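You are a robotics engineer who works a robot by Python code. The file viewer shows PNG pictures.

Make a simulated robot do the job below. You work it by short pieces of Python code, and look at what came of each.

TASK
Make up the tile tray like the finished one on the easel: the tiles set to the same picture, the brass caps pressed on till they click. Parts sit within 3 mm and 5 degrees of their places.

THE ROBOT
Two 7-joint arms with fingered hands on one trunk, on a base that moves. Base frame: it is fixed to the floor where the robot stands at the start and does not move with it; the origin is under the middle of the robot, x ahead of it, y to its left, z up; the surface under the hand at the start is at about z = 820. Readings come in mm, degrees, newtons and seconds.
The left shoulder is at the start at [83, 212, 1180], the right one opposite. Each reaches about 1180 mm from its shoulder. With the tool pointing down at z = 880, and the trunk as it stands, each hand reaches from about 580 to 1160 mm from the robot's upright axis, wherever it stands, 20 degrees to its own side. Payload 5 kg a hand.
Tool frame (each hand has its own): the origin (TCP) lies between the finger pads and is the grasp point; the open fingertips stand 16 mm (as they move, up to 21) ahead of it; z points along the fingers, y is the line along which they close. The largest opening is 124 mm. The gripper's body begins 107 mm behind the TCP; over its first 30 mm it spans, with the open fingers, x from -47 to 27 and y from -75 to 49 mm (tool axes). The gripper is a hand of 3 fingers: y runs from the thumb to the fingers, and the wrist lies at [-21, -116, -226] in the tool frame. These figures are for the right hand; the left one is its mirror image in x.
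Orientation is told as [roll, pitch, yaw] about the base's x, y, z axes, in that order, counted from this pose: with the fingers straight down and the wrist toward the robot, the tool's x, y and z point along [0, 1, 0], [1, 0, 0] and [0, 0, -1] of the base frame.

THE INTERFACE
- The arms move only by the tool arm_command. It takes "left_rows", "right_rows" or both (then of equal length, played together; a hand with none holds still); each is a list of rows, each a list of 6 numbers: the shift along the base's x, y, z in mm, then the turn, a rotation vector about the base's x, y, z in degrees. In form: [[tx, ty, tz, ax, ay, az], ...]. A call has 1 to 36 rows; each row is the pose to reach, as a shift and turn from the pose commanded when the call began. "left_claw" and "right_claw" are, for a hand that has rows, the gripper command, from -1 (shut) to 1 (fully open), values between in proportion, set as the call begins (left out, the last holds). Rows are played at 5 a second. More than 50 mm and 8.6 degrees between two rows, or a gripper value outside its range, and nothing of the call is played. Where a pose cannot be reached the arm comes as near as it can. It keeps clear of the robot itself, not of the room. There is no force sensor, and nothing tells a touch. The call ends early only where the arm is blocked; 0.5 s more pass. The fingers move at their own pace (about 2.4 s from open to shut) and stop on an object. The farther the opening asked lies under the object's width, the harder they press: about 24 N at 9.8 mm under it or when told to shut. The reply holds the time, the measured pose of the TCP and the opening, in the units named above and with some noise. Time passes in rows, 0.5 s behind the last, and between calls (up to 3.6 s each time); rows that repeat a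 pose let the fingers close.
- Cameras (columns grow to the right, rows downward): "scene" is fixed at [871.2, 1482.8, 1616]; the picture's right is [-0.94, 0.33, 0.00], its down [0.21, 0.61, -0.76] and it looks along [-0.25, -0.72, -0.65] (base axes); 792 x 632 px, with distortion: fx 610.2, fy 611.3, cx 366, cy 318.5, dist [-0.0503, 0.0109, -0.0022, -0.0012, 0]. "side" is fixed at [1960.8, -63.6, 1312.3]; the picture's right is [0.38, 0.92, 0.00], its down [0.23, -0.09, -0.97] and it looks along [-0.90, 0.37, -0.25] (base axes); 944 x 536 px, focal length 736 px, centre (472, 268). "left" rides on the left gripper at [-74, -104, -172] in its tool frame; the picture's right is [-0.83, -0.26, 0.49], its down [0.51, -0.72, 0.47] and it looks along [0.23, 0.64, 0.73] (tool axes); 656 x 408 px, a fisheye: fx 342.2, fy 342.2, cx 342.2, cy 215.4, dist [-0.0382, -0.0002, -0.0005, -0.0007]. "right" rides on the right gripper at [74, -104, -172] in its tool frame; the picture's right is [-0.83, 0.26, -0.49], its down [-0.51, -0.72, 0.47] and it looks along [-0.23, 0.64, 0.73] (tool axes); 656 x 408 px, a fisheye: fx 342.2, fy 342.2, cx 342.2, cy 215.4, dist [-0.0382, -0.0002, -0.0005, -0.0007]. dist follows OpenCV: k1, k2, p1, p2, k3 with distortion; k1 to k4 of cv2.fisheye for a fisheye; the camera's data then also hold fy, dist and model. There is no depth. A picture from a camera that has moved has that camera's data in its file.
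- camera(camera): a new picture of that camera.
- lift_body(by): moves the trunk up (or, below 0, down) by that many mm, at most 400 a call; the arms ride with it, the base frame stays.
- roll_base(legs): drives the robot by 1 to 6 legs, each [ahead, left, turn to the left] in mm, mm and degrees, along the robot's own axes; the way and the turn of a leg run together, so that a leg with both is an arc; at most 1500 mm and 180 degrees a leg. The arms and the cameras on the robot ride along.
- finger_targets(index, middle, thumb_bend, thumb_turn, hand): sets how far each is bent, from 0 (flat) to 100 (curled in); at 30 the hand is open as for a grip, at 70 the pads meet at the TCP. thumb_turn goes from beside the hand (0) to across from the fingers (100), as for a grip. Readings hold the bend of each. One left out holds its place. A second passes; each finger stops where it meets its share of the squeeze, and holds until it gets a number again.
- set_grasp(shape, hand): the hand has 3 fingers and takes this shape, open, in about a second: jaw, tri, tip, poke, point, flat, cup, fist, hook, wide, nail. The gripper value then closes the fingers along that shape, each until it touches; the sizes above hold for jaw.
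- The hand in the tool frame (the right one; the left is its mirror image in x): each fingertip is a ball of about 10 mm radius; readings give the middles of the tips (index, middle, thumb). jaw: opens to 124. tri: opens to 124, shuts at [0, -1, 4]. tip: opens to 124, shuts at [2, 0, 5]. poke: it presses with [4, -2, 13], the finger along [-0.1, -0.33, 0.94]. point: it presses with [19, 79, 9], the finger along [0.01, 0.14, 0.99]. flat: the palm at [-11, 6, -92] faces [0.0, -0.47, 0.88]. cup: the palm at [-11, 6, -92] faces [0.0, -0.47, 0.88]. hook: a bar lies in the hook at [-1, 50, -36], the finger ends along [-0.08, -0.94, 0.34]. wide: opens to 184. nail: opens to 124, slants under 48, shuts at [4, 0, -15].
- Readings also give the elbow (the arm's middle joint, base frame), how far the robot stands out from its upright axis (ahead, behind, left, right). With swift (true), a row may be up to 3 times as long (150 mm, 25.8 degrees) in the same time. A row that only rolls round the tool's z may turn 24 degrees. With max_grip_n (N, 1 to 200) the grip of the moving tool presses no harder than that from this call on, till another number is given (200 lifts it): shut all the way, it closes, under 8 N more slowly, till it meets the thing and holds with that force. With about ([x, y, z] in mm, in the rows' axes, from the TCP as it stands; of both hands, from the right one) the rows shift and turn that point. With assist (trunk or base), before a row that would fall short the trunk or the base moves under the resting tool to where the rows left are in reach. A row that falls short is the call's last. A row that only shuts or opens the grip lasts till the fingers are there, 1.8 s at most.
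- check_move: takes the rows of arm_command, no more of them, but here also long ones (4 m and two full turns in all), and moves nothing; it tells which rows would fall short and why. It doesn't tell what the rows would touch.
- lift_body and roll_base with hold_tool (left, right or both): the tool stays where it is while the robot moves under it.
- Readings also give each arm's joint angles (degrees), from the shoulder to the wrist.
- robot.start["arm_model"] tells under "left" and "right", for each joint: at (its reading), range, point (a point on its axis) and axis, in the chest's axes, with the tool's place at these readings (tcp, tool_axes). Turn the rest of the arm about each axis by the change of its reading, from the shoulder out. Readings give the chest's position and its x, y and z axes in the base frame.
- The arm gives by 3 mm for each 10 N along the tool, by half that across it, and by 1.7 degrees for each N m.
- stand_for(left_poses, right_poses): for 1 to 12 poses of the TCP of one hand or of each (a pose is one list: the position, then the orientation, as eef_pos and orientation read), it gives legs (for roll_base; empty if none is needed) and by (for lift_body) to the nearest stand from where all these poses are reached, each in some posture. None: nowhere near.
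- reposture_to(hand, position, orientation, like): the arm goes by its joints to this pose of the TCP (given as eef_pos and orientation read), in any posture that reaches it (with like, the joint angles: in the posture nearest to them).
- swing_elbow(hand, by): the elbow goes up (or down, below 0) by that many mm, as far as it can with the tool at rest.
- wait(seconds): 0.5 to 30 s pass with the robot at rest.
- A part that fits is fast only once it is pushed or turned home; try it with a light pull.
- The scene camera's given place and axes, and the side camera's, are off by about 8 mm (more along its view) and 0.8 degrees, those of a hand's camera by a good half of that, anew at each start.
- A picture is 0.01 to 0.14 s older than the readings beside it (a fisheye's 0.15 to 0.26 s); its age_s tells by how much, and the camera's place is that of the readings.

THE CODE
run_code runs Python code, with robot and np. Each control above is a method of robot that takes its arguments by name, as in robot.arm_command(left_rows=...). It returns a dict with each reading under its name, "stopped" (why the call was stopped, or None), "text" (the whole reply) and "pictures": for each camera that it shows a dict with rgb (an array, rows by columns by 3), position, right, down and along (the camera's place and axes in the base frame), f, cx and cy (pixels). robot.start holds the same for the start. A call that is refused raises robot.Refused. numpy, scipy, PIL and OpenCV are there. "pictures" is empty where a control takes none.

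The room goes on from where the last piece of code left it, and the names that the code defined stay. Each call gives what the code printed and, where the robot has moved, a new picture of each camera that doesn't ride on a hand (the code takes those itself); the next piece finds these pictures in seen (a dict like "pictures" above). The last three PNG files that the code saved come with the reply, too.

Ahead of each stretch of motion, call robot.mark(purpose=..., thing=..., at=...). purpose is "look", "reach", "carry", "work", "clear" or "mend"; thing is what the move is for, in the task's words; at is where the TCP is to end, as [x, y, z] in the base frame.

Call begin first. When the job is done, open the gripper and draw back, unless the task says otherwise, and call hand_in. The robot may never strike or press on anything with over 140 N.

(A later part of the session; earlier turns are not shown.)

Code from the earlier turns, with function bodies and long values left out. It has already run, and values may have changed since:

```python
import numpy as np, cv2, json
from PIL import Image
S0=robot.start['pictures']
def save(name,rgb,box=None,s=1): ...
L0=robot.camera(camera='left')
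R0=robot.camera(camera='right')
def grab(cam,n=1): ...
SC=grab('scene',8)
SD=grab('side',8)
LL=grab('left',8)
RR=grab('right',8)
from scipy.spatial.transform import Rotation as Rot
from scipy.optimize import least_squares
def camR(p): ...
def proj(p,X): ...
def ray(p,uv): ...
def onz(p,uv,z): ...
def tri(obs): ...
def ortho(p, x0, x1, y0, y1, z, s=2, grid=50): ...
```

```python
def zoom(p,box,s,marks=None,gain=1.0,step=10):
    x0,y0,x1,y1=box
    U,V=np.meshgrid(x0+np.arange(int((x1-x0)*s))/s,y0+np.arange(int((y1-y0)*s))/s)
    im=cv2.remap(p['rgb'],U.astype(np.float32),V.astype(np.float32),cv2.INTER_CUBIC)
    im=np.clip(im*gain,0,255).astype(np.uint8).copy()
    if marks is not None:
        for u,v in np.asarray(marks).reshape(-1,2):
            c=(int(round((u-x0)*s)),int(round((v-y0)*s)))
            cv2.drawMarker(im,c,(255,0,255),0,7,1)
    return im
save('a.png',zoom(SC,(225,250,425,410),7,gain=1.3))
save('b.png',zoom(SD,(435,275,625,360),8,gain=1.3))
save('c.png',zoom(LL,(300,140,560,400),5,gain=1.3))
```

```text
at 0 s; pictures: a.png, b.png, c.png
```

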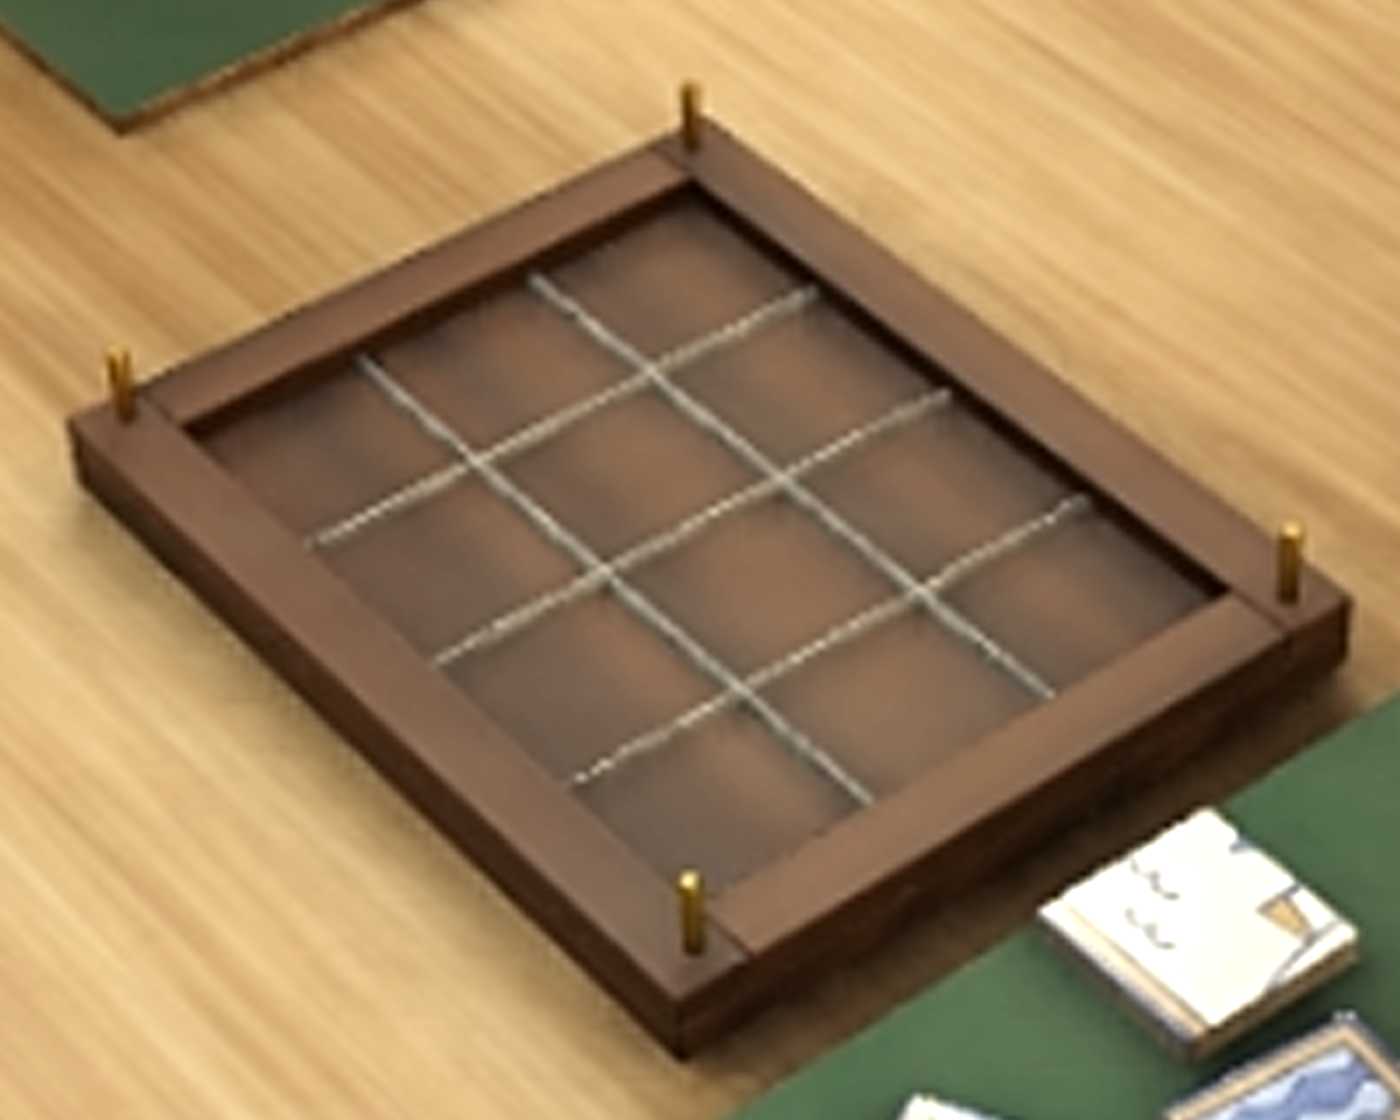

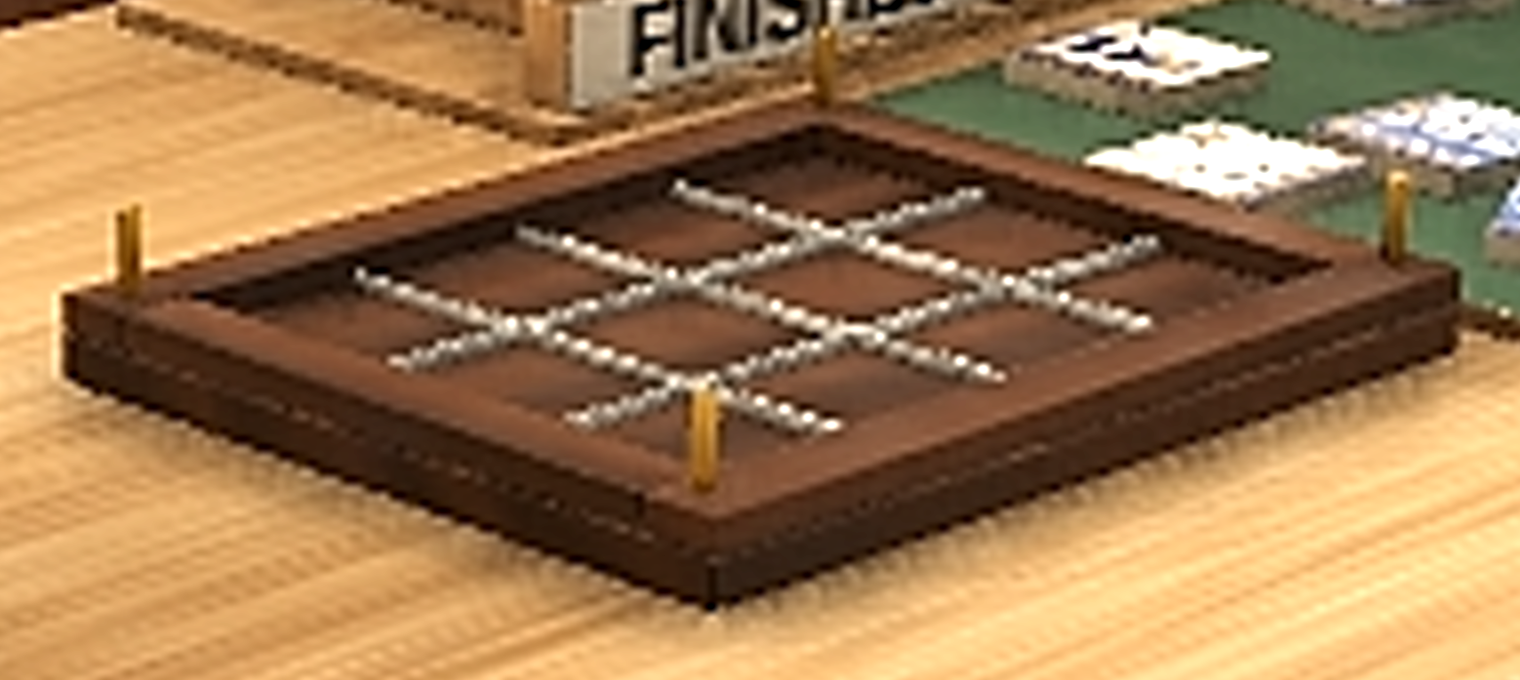

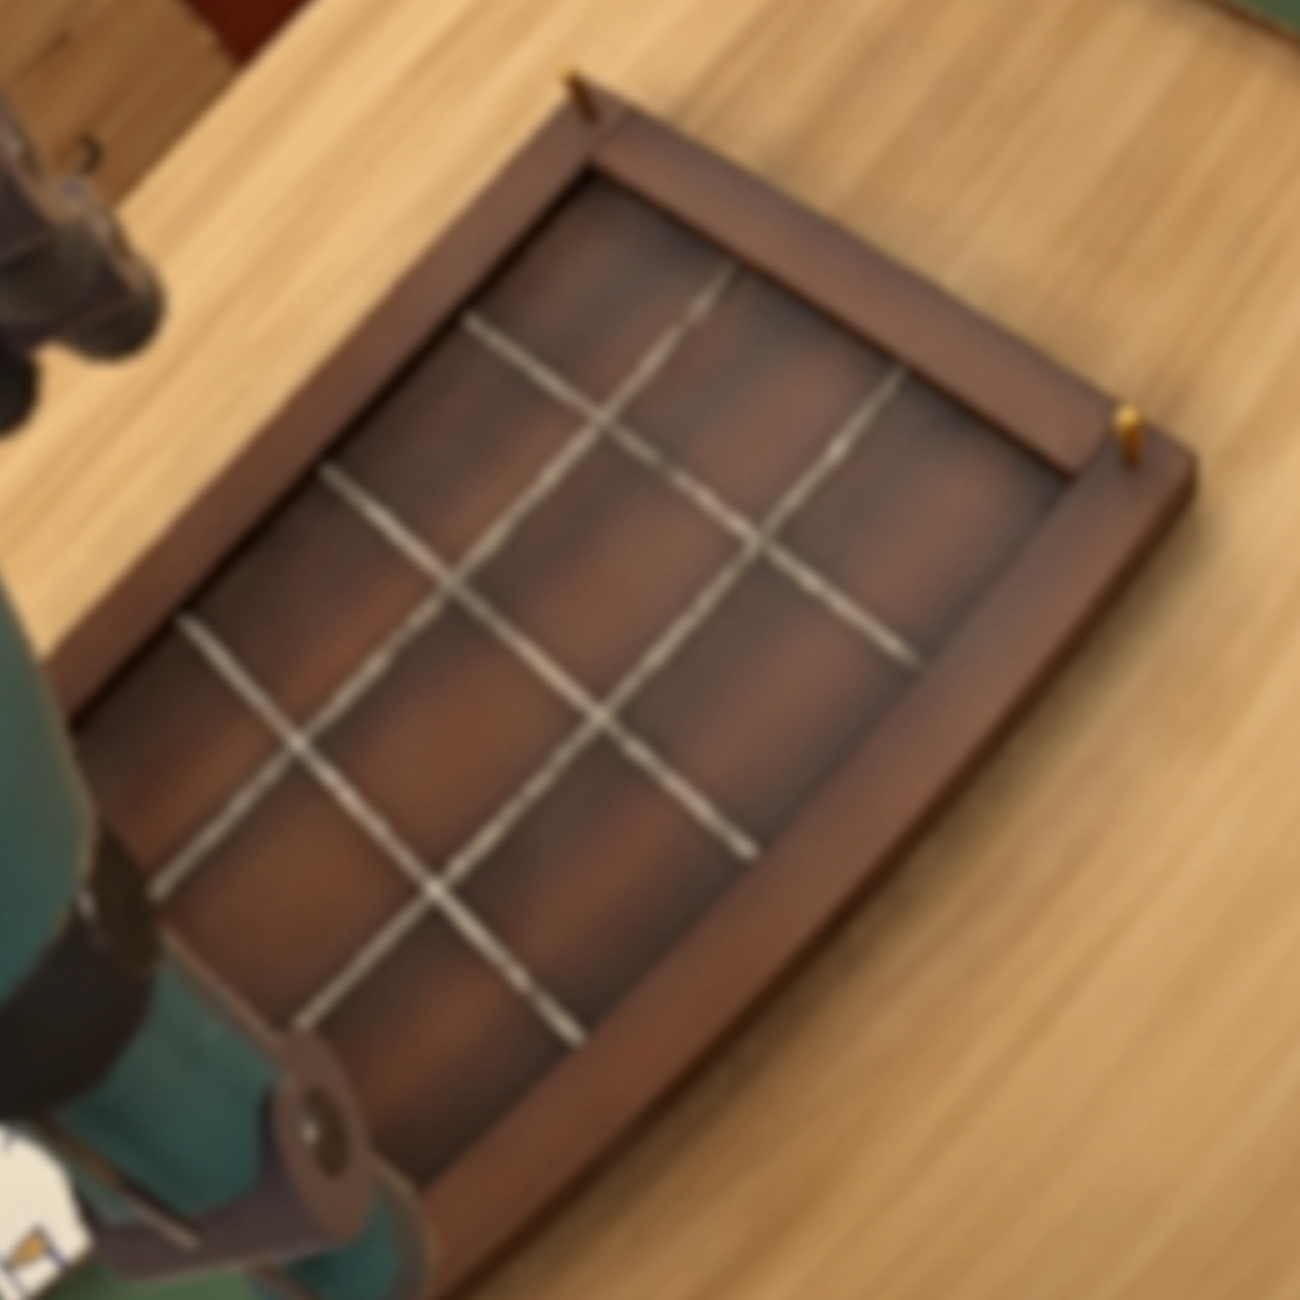

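```python
save('a.png',zoom(SC,(165,155,380,275),7,gain=1.3))
save('b.png',zoom(SD,(155,290,440,415),5.5,gain=1.3))
save('c.png',zoom(RR,(0,110,310,408),4.5,gain=2))
```

```text
at 0 s; pictures: a.png, b.png, c.png
```

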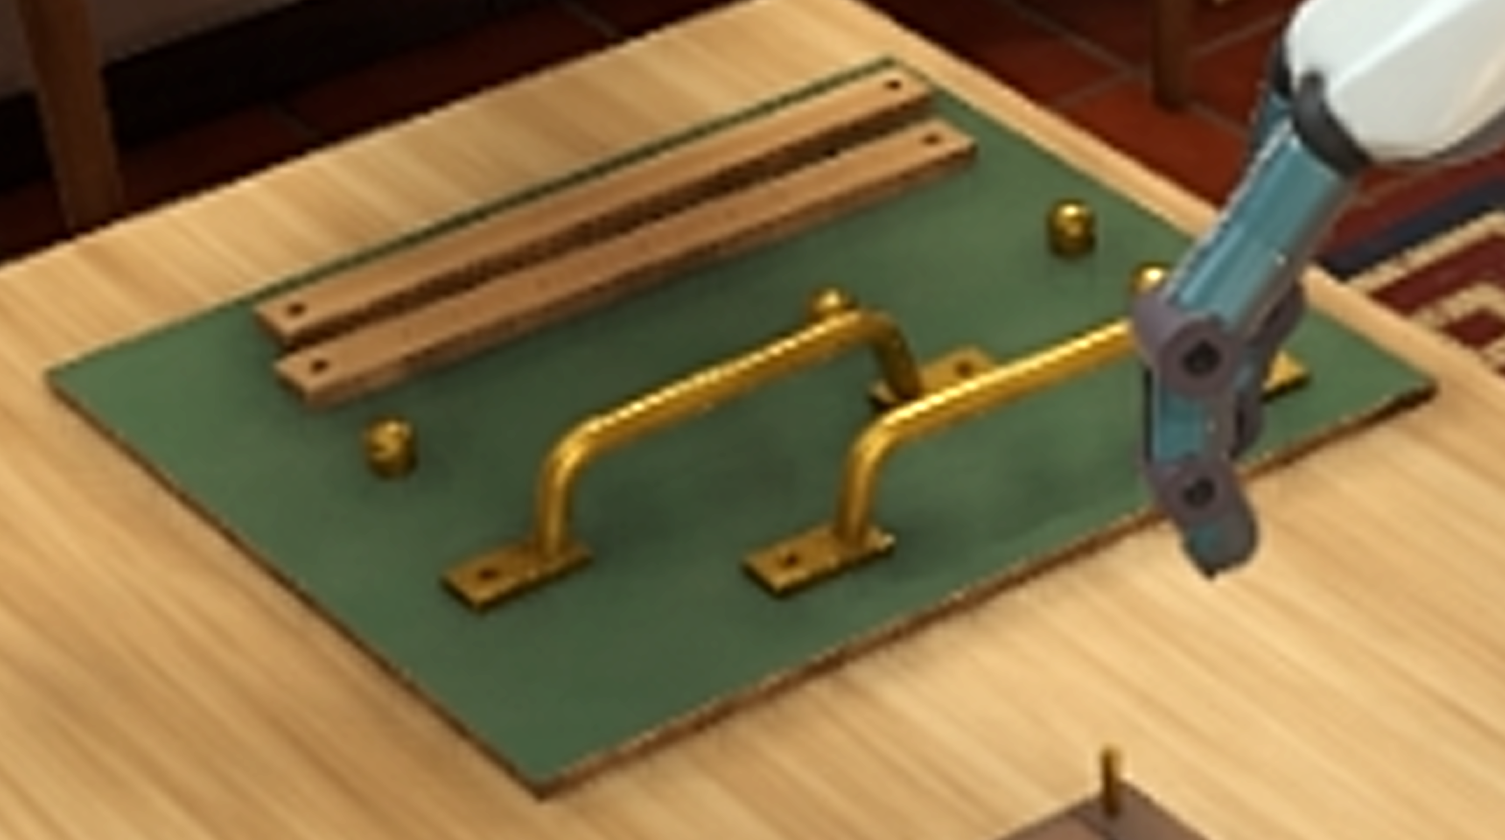

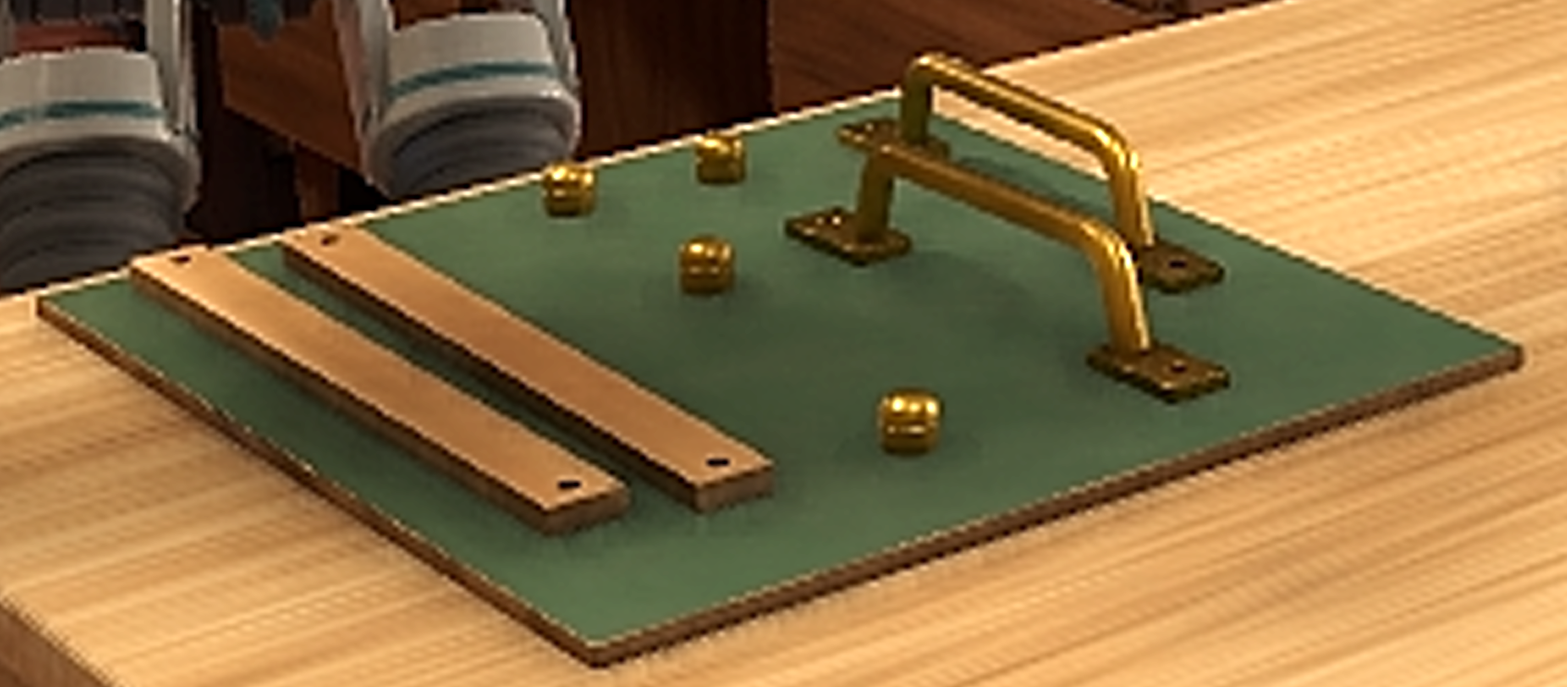

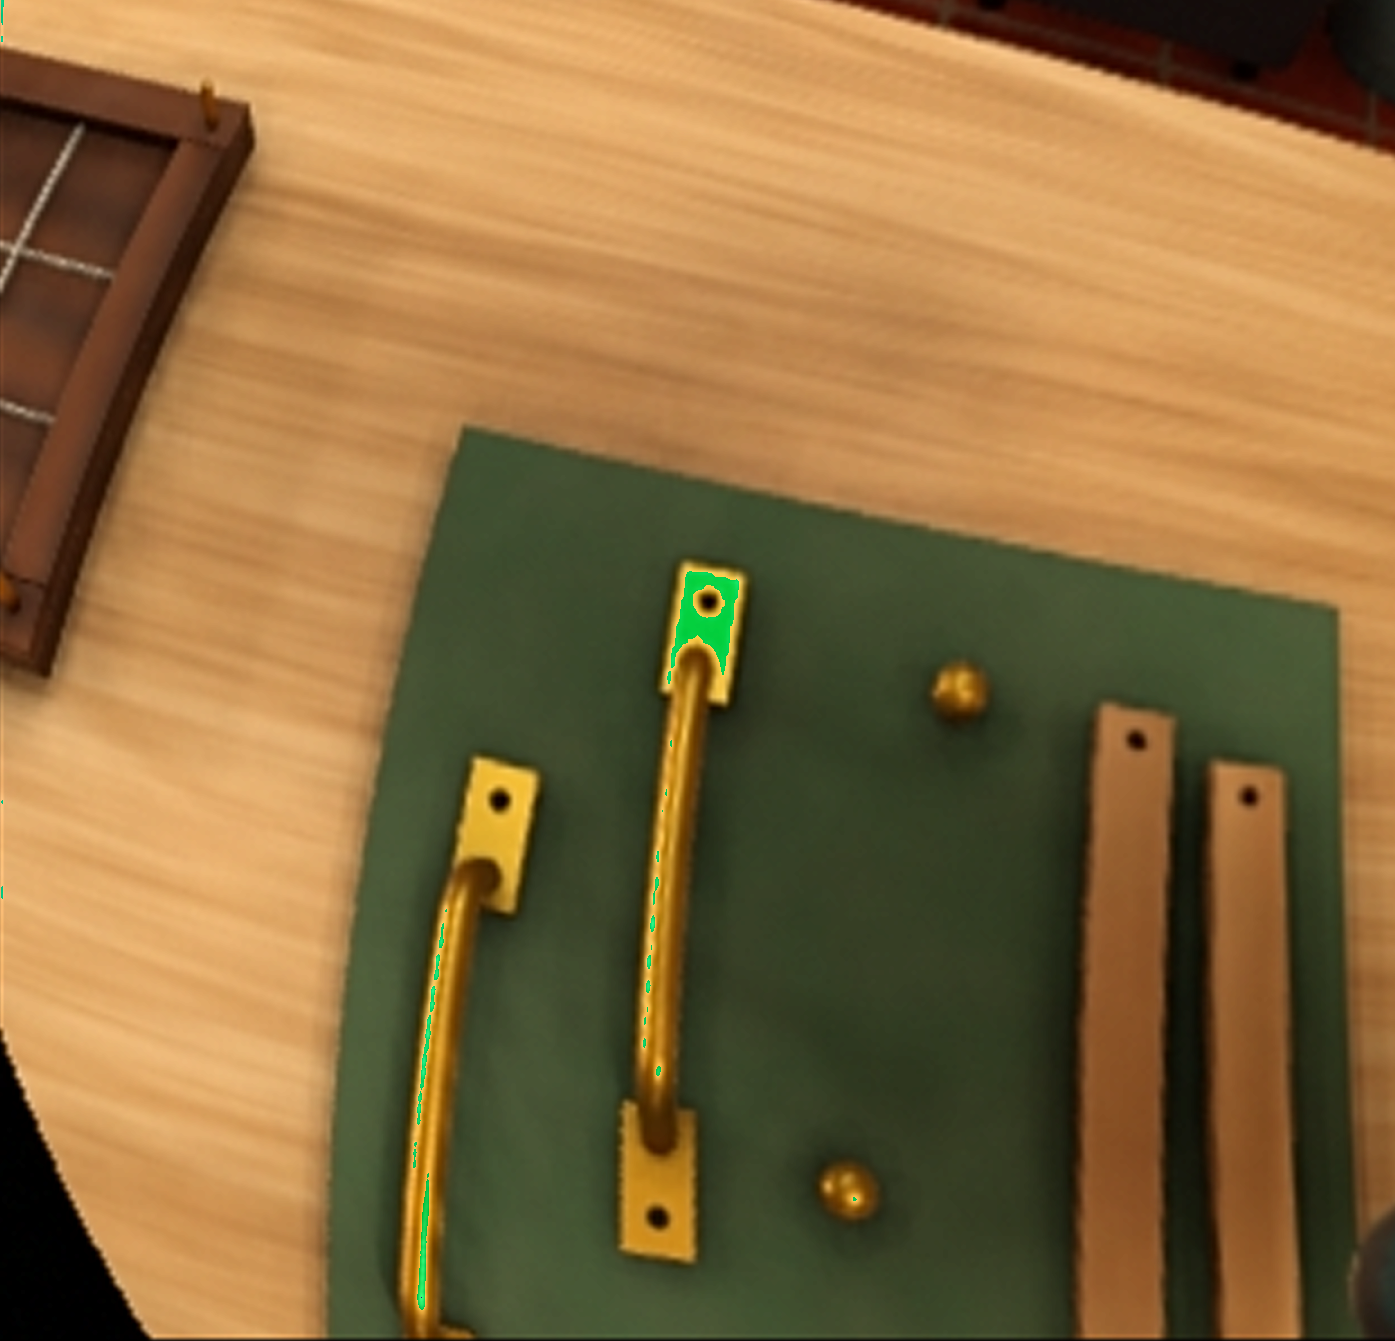

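```python
save('a.png',zoom(LL,(510,20,656,210),6,gain=1.3))
save('b.png',zoom(LL,(150,300,330,408),7,gain=1.1))
save('c.png',zoom(SD,(550,255,780,340),7,gain=1.1))
```

```text
at 0 s; pictures: a.png, b.png, c.png
```

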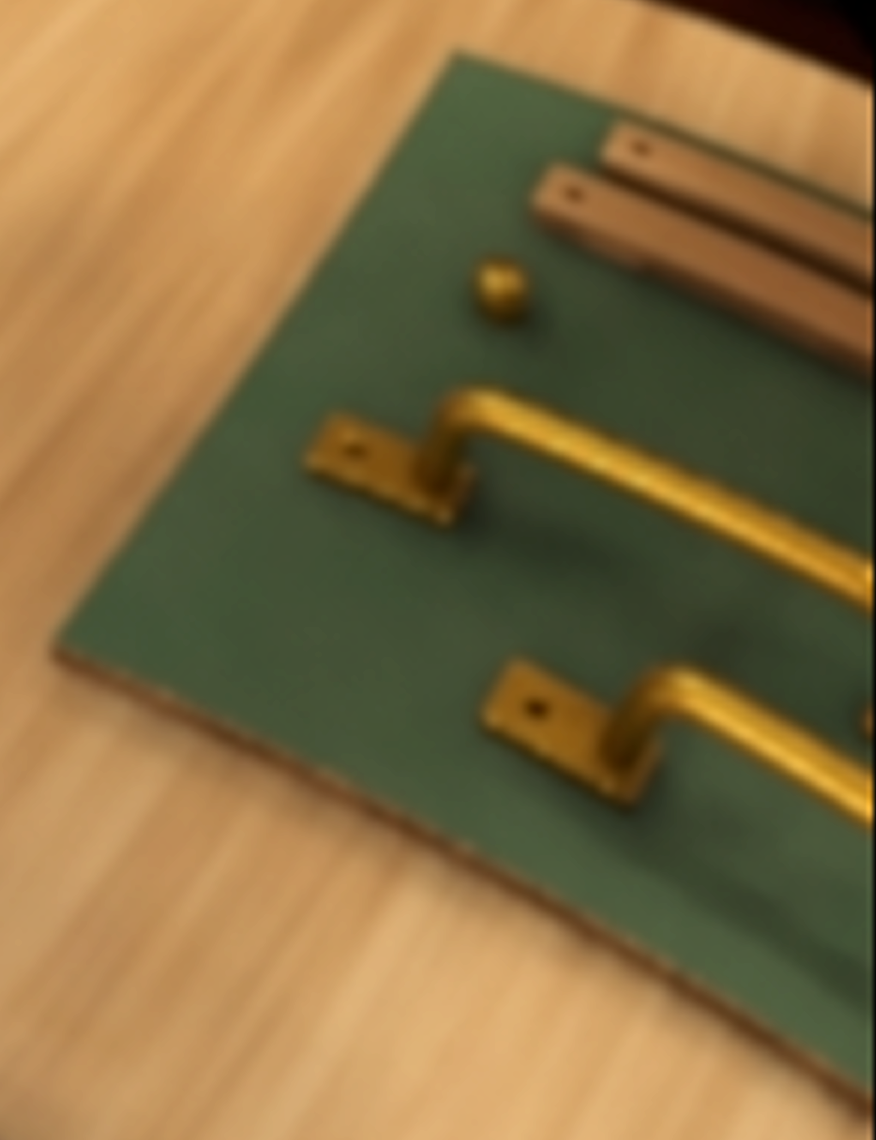

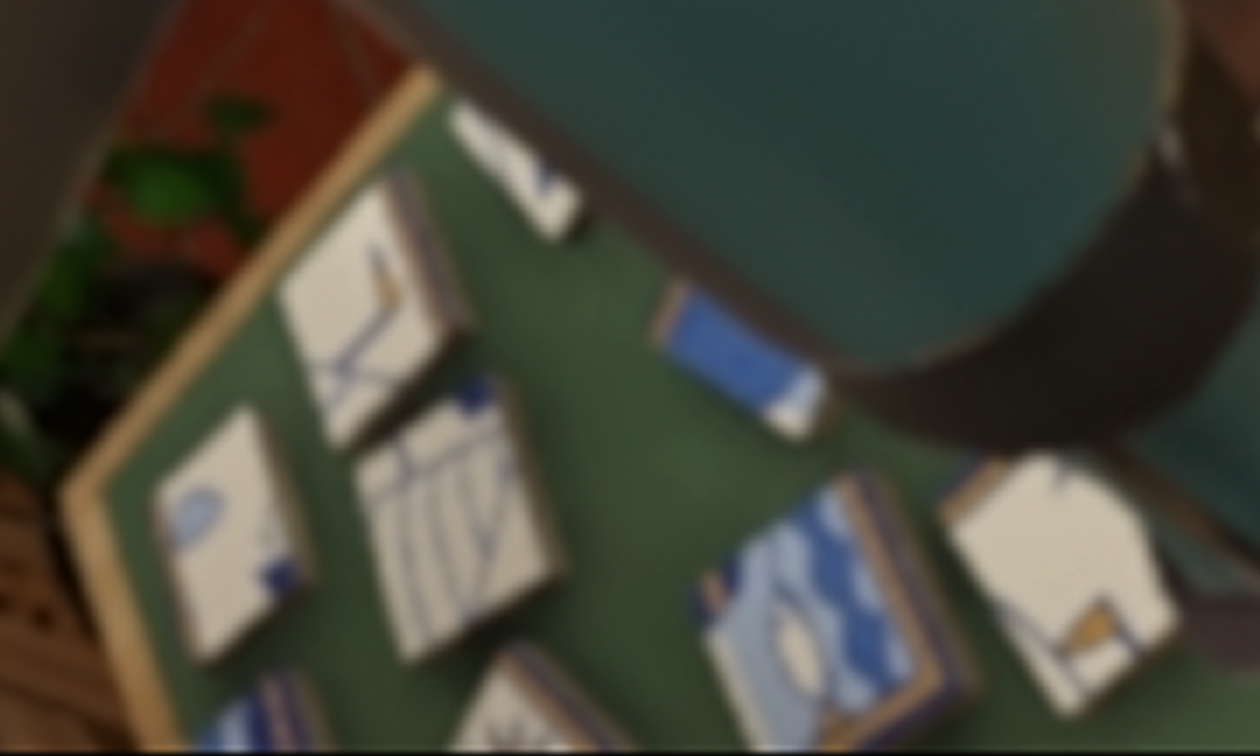

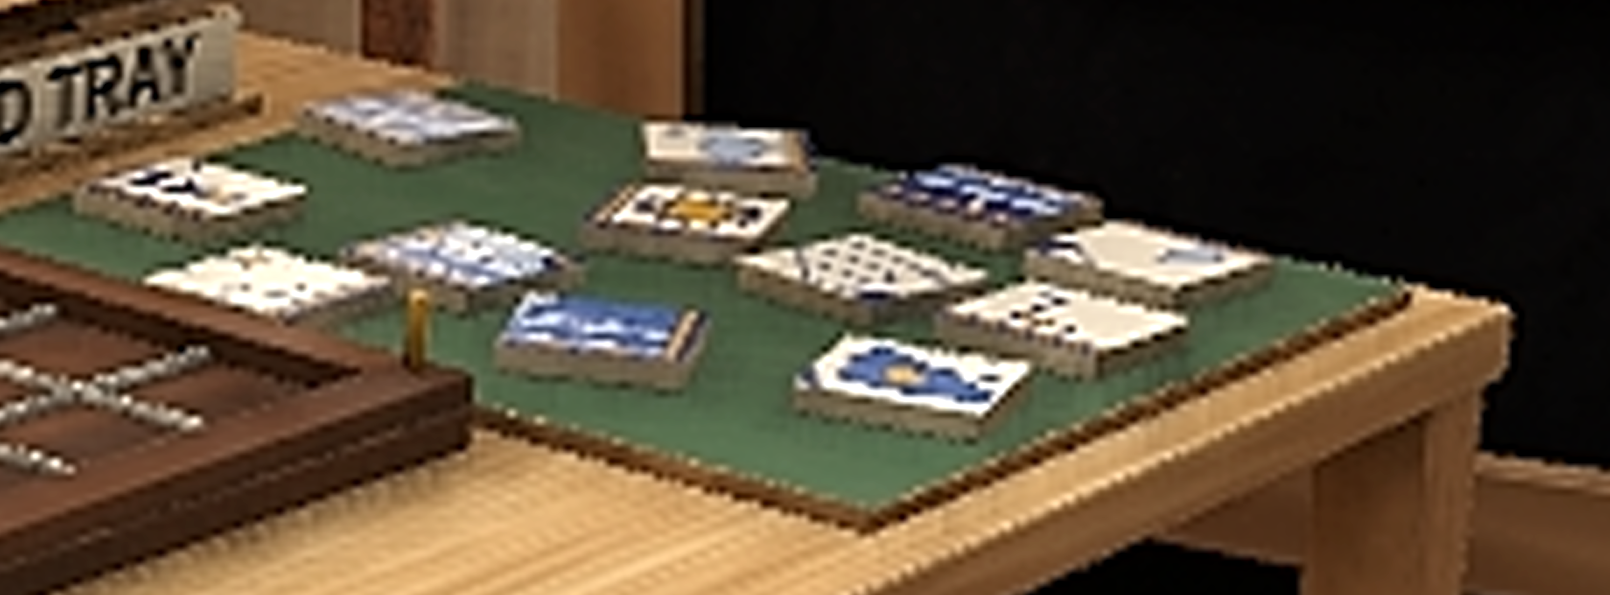

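```python
VIEWS={'SC':('scene',SC),'SD':('side',SD),'L0':('left',LL),'R0':('right',RR)}
OBS=[]  # (view,name,uv,sigma)
def add(view,org,s,d,sig=0.4):
    for k,(a,b) in d.items(): OBS.append((view,k,np.array([org[0]+a/s,org[1]+b/s]),sig))
add('SC',(225,250),7,dict(ptNR=(689,86),pbNR=(691,148),ptFR=(118,351),pbFR=(125,415),ptFL=(690,877),pbFL=(694,948),ptNL=(1291,528),pbNL=(1288,596),
  inNR=(694,179),inFR=(183,431),inNL=(1229,589),inFL=(714,918),otFR=(70,425),otFL=(680,1001),otNL=(1352,600),obFL=(682,1060),obFR=(76,480),obNL=(1342,665)),0.5)
add('SC',(225,250),7,dict(xN0=(652,372),xF0=(476,461),xN1=(780,479),xF1=(603,574),xN2=(922,592),xF2=(741,691)),0.3)
add('SD',(435,275),8,dict(ptNR=(128,207),pbNR=(130,290),ptFR=(705,391),pbFR=(706,487),ptNL=(824,31),pbNL=(824,100),ptFL=(1398,175),pbFL=(1394,260),
  otNR=(62,295),otFR=(712,521),otFL=(1460,268),obNR=(65,378),obFR=(712,612),obFL=(1456,345),inNR=(188,297),inNL=(822,122),inFL=(1335,263),
  xN0=(527,323),xN1=(685,278),xN2=(835,232),xF0=(700,382),xF1=(858,330),xF2=(1008,282)),0.6)
add('L0',(300,140),5,dict(ptFR=(570,76),pbFR=(592,115),ptNR=(1128,416),pbNR=(1131,455),inFR=(590,163),inNR=(1075,477),otNR=(1195,458)),0.6)
add('L0',(300,140),5,dict(xF0=(604,420),xN0=(760,540),xF1=(451,582),xN1=(600,713),xF2=(298,743),xN2=(436,888)),0.3)
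add('SC',(165,155),7,dict(sAf=(318,366),sAn=(931,140),sBf=(296,310),sBn=(892,86),hAf=(487,575),hAn=(963,369),hBf=(789,560),m1FR=(46,375),m1FL=(538,786),m1NL=(1436,383),m1NR=(888,57)),0.4)
add('SD',(155,290),5.5,dict(sAf=(717,462),sAn=(329,239),sBf=(567,485),sBn=(181,259),hAf=(1177,363),hBf=(1177,264),hAn=(830,220),m1FR=(596,645),m1FL=(1523,346),m1NR=(36,299)),0.4)
add('R0',(0,110),4.5,dict(sAf=(1136,740),sBf=(1249,796),hAf=(708,601),hAn=(657,1218),hBf=(499,800),m1FL=(464,426),m1FR=(1338,607),ptFR=(207,87),pbFR=(210,123),otFR=(248,104),inFR=(179,140),xF0=(17,249),pbNR=(10,600),obNR=(48,676)),0.4)
add('L0',(510,20),6,dict(sAf=(573,194),sBf=(641,149),hAf=(354,451),hBf=(537,708),m1FL=(54,641),m1FR=(455,50)),0.4)
TC={'02':[(468,207),(579,139),(673,217),(570,287)],'13':[(757,207),(866,130),(966,208),(861,283)],'20':[(546,338),(664,267),(760,368),(636,436)],
'23':[(391,322),(529,369),(467,487),(322,437)],'22':[(1040,377),(1163,317),(1265,425),(1141,489)],'00':[(768,457),(918,526),(852,643),(700,572)],
'03':[(988,560),(1160,571),(1152,731),(975,712)],'12':[(260,492),(393,573),(295,691),(159,603)],'11':[(501,609),(643,548),(739,673),(594,746)],
'01':[(458,655),(574,771),(436,876),(325,755)],'10':[(696,805),(811,937),(667,1042),(552,900)],'21':[(909,718),(1031,845),(897,945),(778,812)]}
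# order the corners: picture's top-left, top-right, bottom-right, bottom-left
START={'02':3,'13':3,'20':3,'23':1,'22':2,'00':0,'03':2,'12':2,'11':1,'01':3,'10':2,'21':3}
START.update({'20':2,'02':3,'13':3,'23':1,'22':2,'03':2,'12':2,'11':1,'01':3,'10':2,'21':3})
for k,c in TC.items():
    for i in range(4):
        a,b=c[(START[k]+i)%4]
        OBS.append(('SC','T%s_%d'%(k,i),np.array([270+(a+.5)/4.5-.5,335+(b+.5)/4.5-.5]),0.5))
add('SC',(269.6,334.6),4.5,dict(m2FR=(10,501),m2FL=(668,1205),m2NL=(1422,520),m2NR=(748,32)),0.5)
add('SD',(550,255),7,dict(m2FR=(868,514),m2FL=(1412,288),m2NL=(452,78)),0.8)
add('L0',(150,300),7,dict(m2FL=(100,490)),0.8)
add('L0',(150,300),7,{'T10_0':(153,495),'T10_1':(247,403),'T01_3':(280,287),'T01_2':(337,450),'T11_2':(355,462),'T11_1':(408,664),'T02_3':(1068,720),'T02_2':(1180,625),'T23_0':(800,442)},0.8)

def corr(p,c):
    R=camR(p); q=dict(p)
    q['position']=p['position']+c[:3]@R
    R2=Rot.from_rotvec(np.radians(c[3:6])).as_matrix().T@R
    q['right'],q['down'],q['along']=R2
    return q
def rz(a):
    a=np.radians(a); return np.array([[np.cos(a),-np.sin(a),0],[np.sin(a),np.cos(a),0],[0,0,1]])
P={'tray':np.array([660,610,21.]),'pitch':np.array([60.]),'pin':np.array([101,131.]),'inn':np.array([90,120.]),'out':np.array([112,142.]),
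   'zt':np.array([820.]),'zx':np.array([833.]),'zr':np.array([840.]),'zp':np.array([860.]),'zm':np.array([825.]),'zs':np.array([833.]),'zh':np.array([829.]),'zT':np.array([835.]),'tw':np.array([57.])}
for c in ['scene','side','left','right']: P['c_'+c]=np.zeros(6)
for v,k,uv,s in OBS:
    if k[0] in 'shm' and k not in P: P[k]=onz(VIEWS[v][1],uv,828)[0,:2]
for k in TC:
    X=np.array([onz(SC,uv,835)[0] for v,n,uv,s in OBS if v=='SC' and n.startswith('T'+k)])
    up=X[0]+X[1]-X[2]-X[3]
    P['T'+k]=np.array([*X.mean(0)[:2],np.degrees(np.arctan2(up[1],up[0]))])
def point(P,k):
    if k[0]=='T':
        t=P[k[:3]]; h=P['tw'][0]/2; l=[(h,h),(h,-h),(-h,-h),(-h,h)][int(k[4])]
        return np.array([t[0],t[1],P['zT'][0]])+rz(t[2])@[l[0],l[1],0]
    if k[0] in 'shm': return np.array([*P[k],P['z'+k[0]][0]])
    if k[0]=='q': return P[k]
    t=P['tray']
    if k[0]=='x': l=[P['pitch'][0]*(.5 if k[1]=='F' else -.5),P['pitch'][0]*(int(k[2])-1),P['zx'][0]]
    else:
        sg=np.array([1 if k[2]=='F' else -1,1 if k[3]=='L' else -1])
        a,z={'pt':('pin','zp'),'pb':('pin','zr'),'in':('inn','zr'),'ot':('out','zr'),'ob':('out','zt')}[k[:2]]
        l=[*(sg*P[a]),P[z][0]]
    return np.array([t[0],t[1],0])+rz(t[2])@l
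def cam(v,PP=None):
    PP=PP or P
    c,p=VIEWS[v]; q=corr(p,PP['c_'+c])
    if 'v_'+v in PP: q=corr(q,PP['v_'+v])
    return q
PRI={'c_scene':np.array([5,5,8,.5,.5,.5]),'c_side':np.array([5,5,8,.5,.5,.5]),'c_left':np.array([3,3,4,.3,.3,.3]),'c_right':np.array([3,3,4,.3,.3,.3])}
def ba(verbose=True):
    global P,COV
    keys=list(P); sz=[len(P[k]) for k in keys]; ix=np.cumsum([0]+sz)
    un=lambda x:{k:x[ix[i]:ix[i+1]] for i,k in enumerate(keys)}
    byv={}
    for o in OBS: byv.setdefault(o[0],[]).append(o)
    def f(x):
        Q=un(x); r=[]; pc={}
        for v,os in byv.items():
            for o in os:
                if o[1] not in pc: pc[o[1]]=point(Q,o[1])
            r.append(((proj(cam(v,Q),np.array([pc[o[1]] for o in os]))-np.array([o[2] for o in os]))/np.array([o[3] for o in os])[:,None]).ravel())
        for k in Q:
            if k in PRI: r.append(Q[k]/PRI[k])
            elif k.startswith('v_'): r.append(Q[k]/np.array([.4,.4,.4,.08,.08,.08]))
        r.append((Q['zt']-820)/5)
        return np.concatenate(r)
    s=least_squares(f,np.concatenate([P[k] for k in keys]),loss='soft_l1',f_scale=2,x_scale='jac')
    P=un(s.x); COV=un(np.sqrt(np.diag(np.linalg.pinv(s.jac.T@s.jac))))
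    if verbose:
        print('cost',s.cost,len(s.fun))
        for k in P: print(k,P[k],'+-',COV[k])
        for v,k,uv,sg in OBS:
            e=proj(cam(v),point(P,k))-uv
            if np.linalg.norm(e)>2.5*sg: print('  res',v,k,e)
ba()
```

```text
cost 169.93523188136493 357
tray [661.92 615.52  20.87] +- [2.51 2.32 0.15]
pitch [61.35] +- [0.31]
pin [ 99.93 133.43] +- [0.47 0.63]
inn [ 90.21 121.37] +- [0.54 0.67]
out [113.34 144.5 ] +- [0.55 0.71]
zt [824.73] +- [2.74]
zx [841.05] +- [2.7]
zr [848.07] +- [2.7]
zp [871.61] +- [2.67]
zm [829.2] +- [2.74]
zs [839.87] +- [2.73]
zh [835.95] +- [2.74]
zT [840.36] +- [2.77]
tw [57.75] +- [0.32]
c_scene [-1.37 -4.72 -7.77 -0.32 -0.3   0.01] +- [3.6  3.14 5.39 0.09 0.14 0.13]
c_side [ 1.24  5.   -2.74  0.13  0.24 -0.47] +- [3.86 3.34 6.07 0.09 0.15 0.07]
c_left [ 0.56 -0.8  -5.52  0.02  0.09 -0.23] +- [2.32 2.35 2.77 0.16 0.15 0.11]
c_right [-4.04  0.98  5.01 -0.1   0.02  0.22] +- [2.74 2.39 2.88 0.2  0.19 0.15]
sAf [807.83  90.22] +- [2.83 2.68]
sAn [557.74  -2.76] +- [3.11 3.06]
sBf [809.61  46.67] +- [2.88 2.79]
sBn [561.37 -50.79] +- [3.18 3.19]
hAf [772.58 240.32] +- [2.69 2.39]
hAn [587.84 162.42] +- [2.72 2.57]
hBf [675.14 265.28] +- [2.61 2.37]
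m1FR [902.05  42.38] +- [3.04 2.81]
m1FL [777.46 354.78] +- [2.64 2.27]
m1NL [427.42 218.1 ] +- [3.15 3.38]
m1NR [552.88 -97.23] +- [3.27 3.33]
m2FR [820.65 858.19] +- [2.81 2.89]
m2FL [ 695.86 1171.35] +- [2.98 3.79]
m2NL [ 346.15 1033.91] +- [3.44 3.61]
m2NR [470.38 719.46] +- [2.97 2.96]
T02 [582.46 802.4   20.96] +- [2.66 2.83 0.72]
T13 [474.35 836.33  19.95] +- [2.87 3.03 1.14]
T20 [580.91 877.91 105.24] +- [2.72 3.01 0.71]
T23 [667.37 873.32 136.99] +- [2.66 2.94 0.73]
T22 [416.89 961.21  99.47] +- [3.05 3.31 0.66]
T00 [ 563.06  978.81 -139.47] +- [2.81 3.24 0.67]
T03 [ 497.12 1044.13   59.25] +- [2.98 3.48 0.78]
T12 [742.77 933.68  35.88] +- [2.72 3.08 0.69]
T11 [ 640.18  993.14 -169.85] +- [2.76 3.25 0.75]
T01 [ 709.67 1017.48  -68.95] +- [2.77 3.29 0.57]
T10 [ 659.84 1093.83   16.12] +- [2.85 3.53 0.54]
T21 [ 580.68 1088.4   -73.46] +- [2.9  3.54 0.57]
  res SC inFL [-2.47 -2.1 ]
  res SC T13_1 [ 0.15 -2.1 ]
  res SC T03_1 [ 0.52 -2.33]
  res SC T03_3 [-0.92  3.65]
  res SC T11_3 [0.21 1.55]
  res SD m2NL [2.13 0.44]
  res L0 T02_2 [ 11.51 -11.19]
at 0 s; pictures: none, as the robot has not moved
```

```python
def zoom(p,box,s,marks=None,gain=1.0):
    x0,y0,x1,y1=box
    U,V=np.meshgrid(x0+np.arange(int((x1-x0)*s))/s,y0+np.arange(int((y1-y0)*s))/s)
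    im=cv2.remap(p['rgb'],U.astype(np.float32),V.astype(np.float32),cv2.INTER_CUBIC)
    im=np.clip(im*float(gain),0,255).astype(np.uint8).copy()
    if marks is not None:
        for u,v in np.asarray(marks).reshape(-1,2):
            if np.isfinite(u) and abs(u)<1e4 and abs(v)<1e4: cv2.drawMarker(im,(int(round((u-x0)*s)),int(round((v-y0)*s))),(255,0,255),0,7,1)
    return im
def patch(p,c,yaw,z,hw,hh=None,s=4):
    hh=hh or hw
    a=hh-(np.arange(int(2*hh*s))+.5)/s; b=hw-(np.arange(int(2*hw*s))+.5)/s
    A,B=np.meshgrid(a,b,indexing='ij')
    X=np.stack([A,B,np.zeros_like(A)],-1)@rz(yaw).T+np.array([c[0],c[1],z])
    uv=proj(p,X).astype(np.float32)
    return cv2.remap(p['rgb'],uv[...,0],uv[...,1],cv2.INTER_CUBIC)
rows=[np.hstack([patch(cam('SC'),P['T%d%d'%(r,c)],P['T%d%d'%(r,c)][2],P['zT'][0],32) for c in range(4)]) for r in range(3)]
save('a.png',np.vstack(rows))
src=np.float32([(420+a/5-.4,180+b/5-.4) for a,b in [(478,365),(753,518),(662,674),(402,487)]])
dst=np.float32([(256,256),(768,256),(768,512),(256,512)])+100
H=cv2.getPerspectiveTransform(src,dst)
save('b.png',cv2.warpPerspective(SC['rgb'],H,(1224,968),flags=cv2.INTER_CUBIC))
save('c.png',np.hstack([zoom(SC,(420,180,660,420),3.5,gain=1.2),zoom(SD,(430,110,630,350),3.5,gain=1.2)]))
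```

```text
at 0 s; pictures: a.png, b.png, c.png
```

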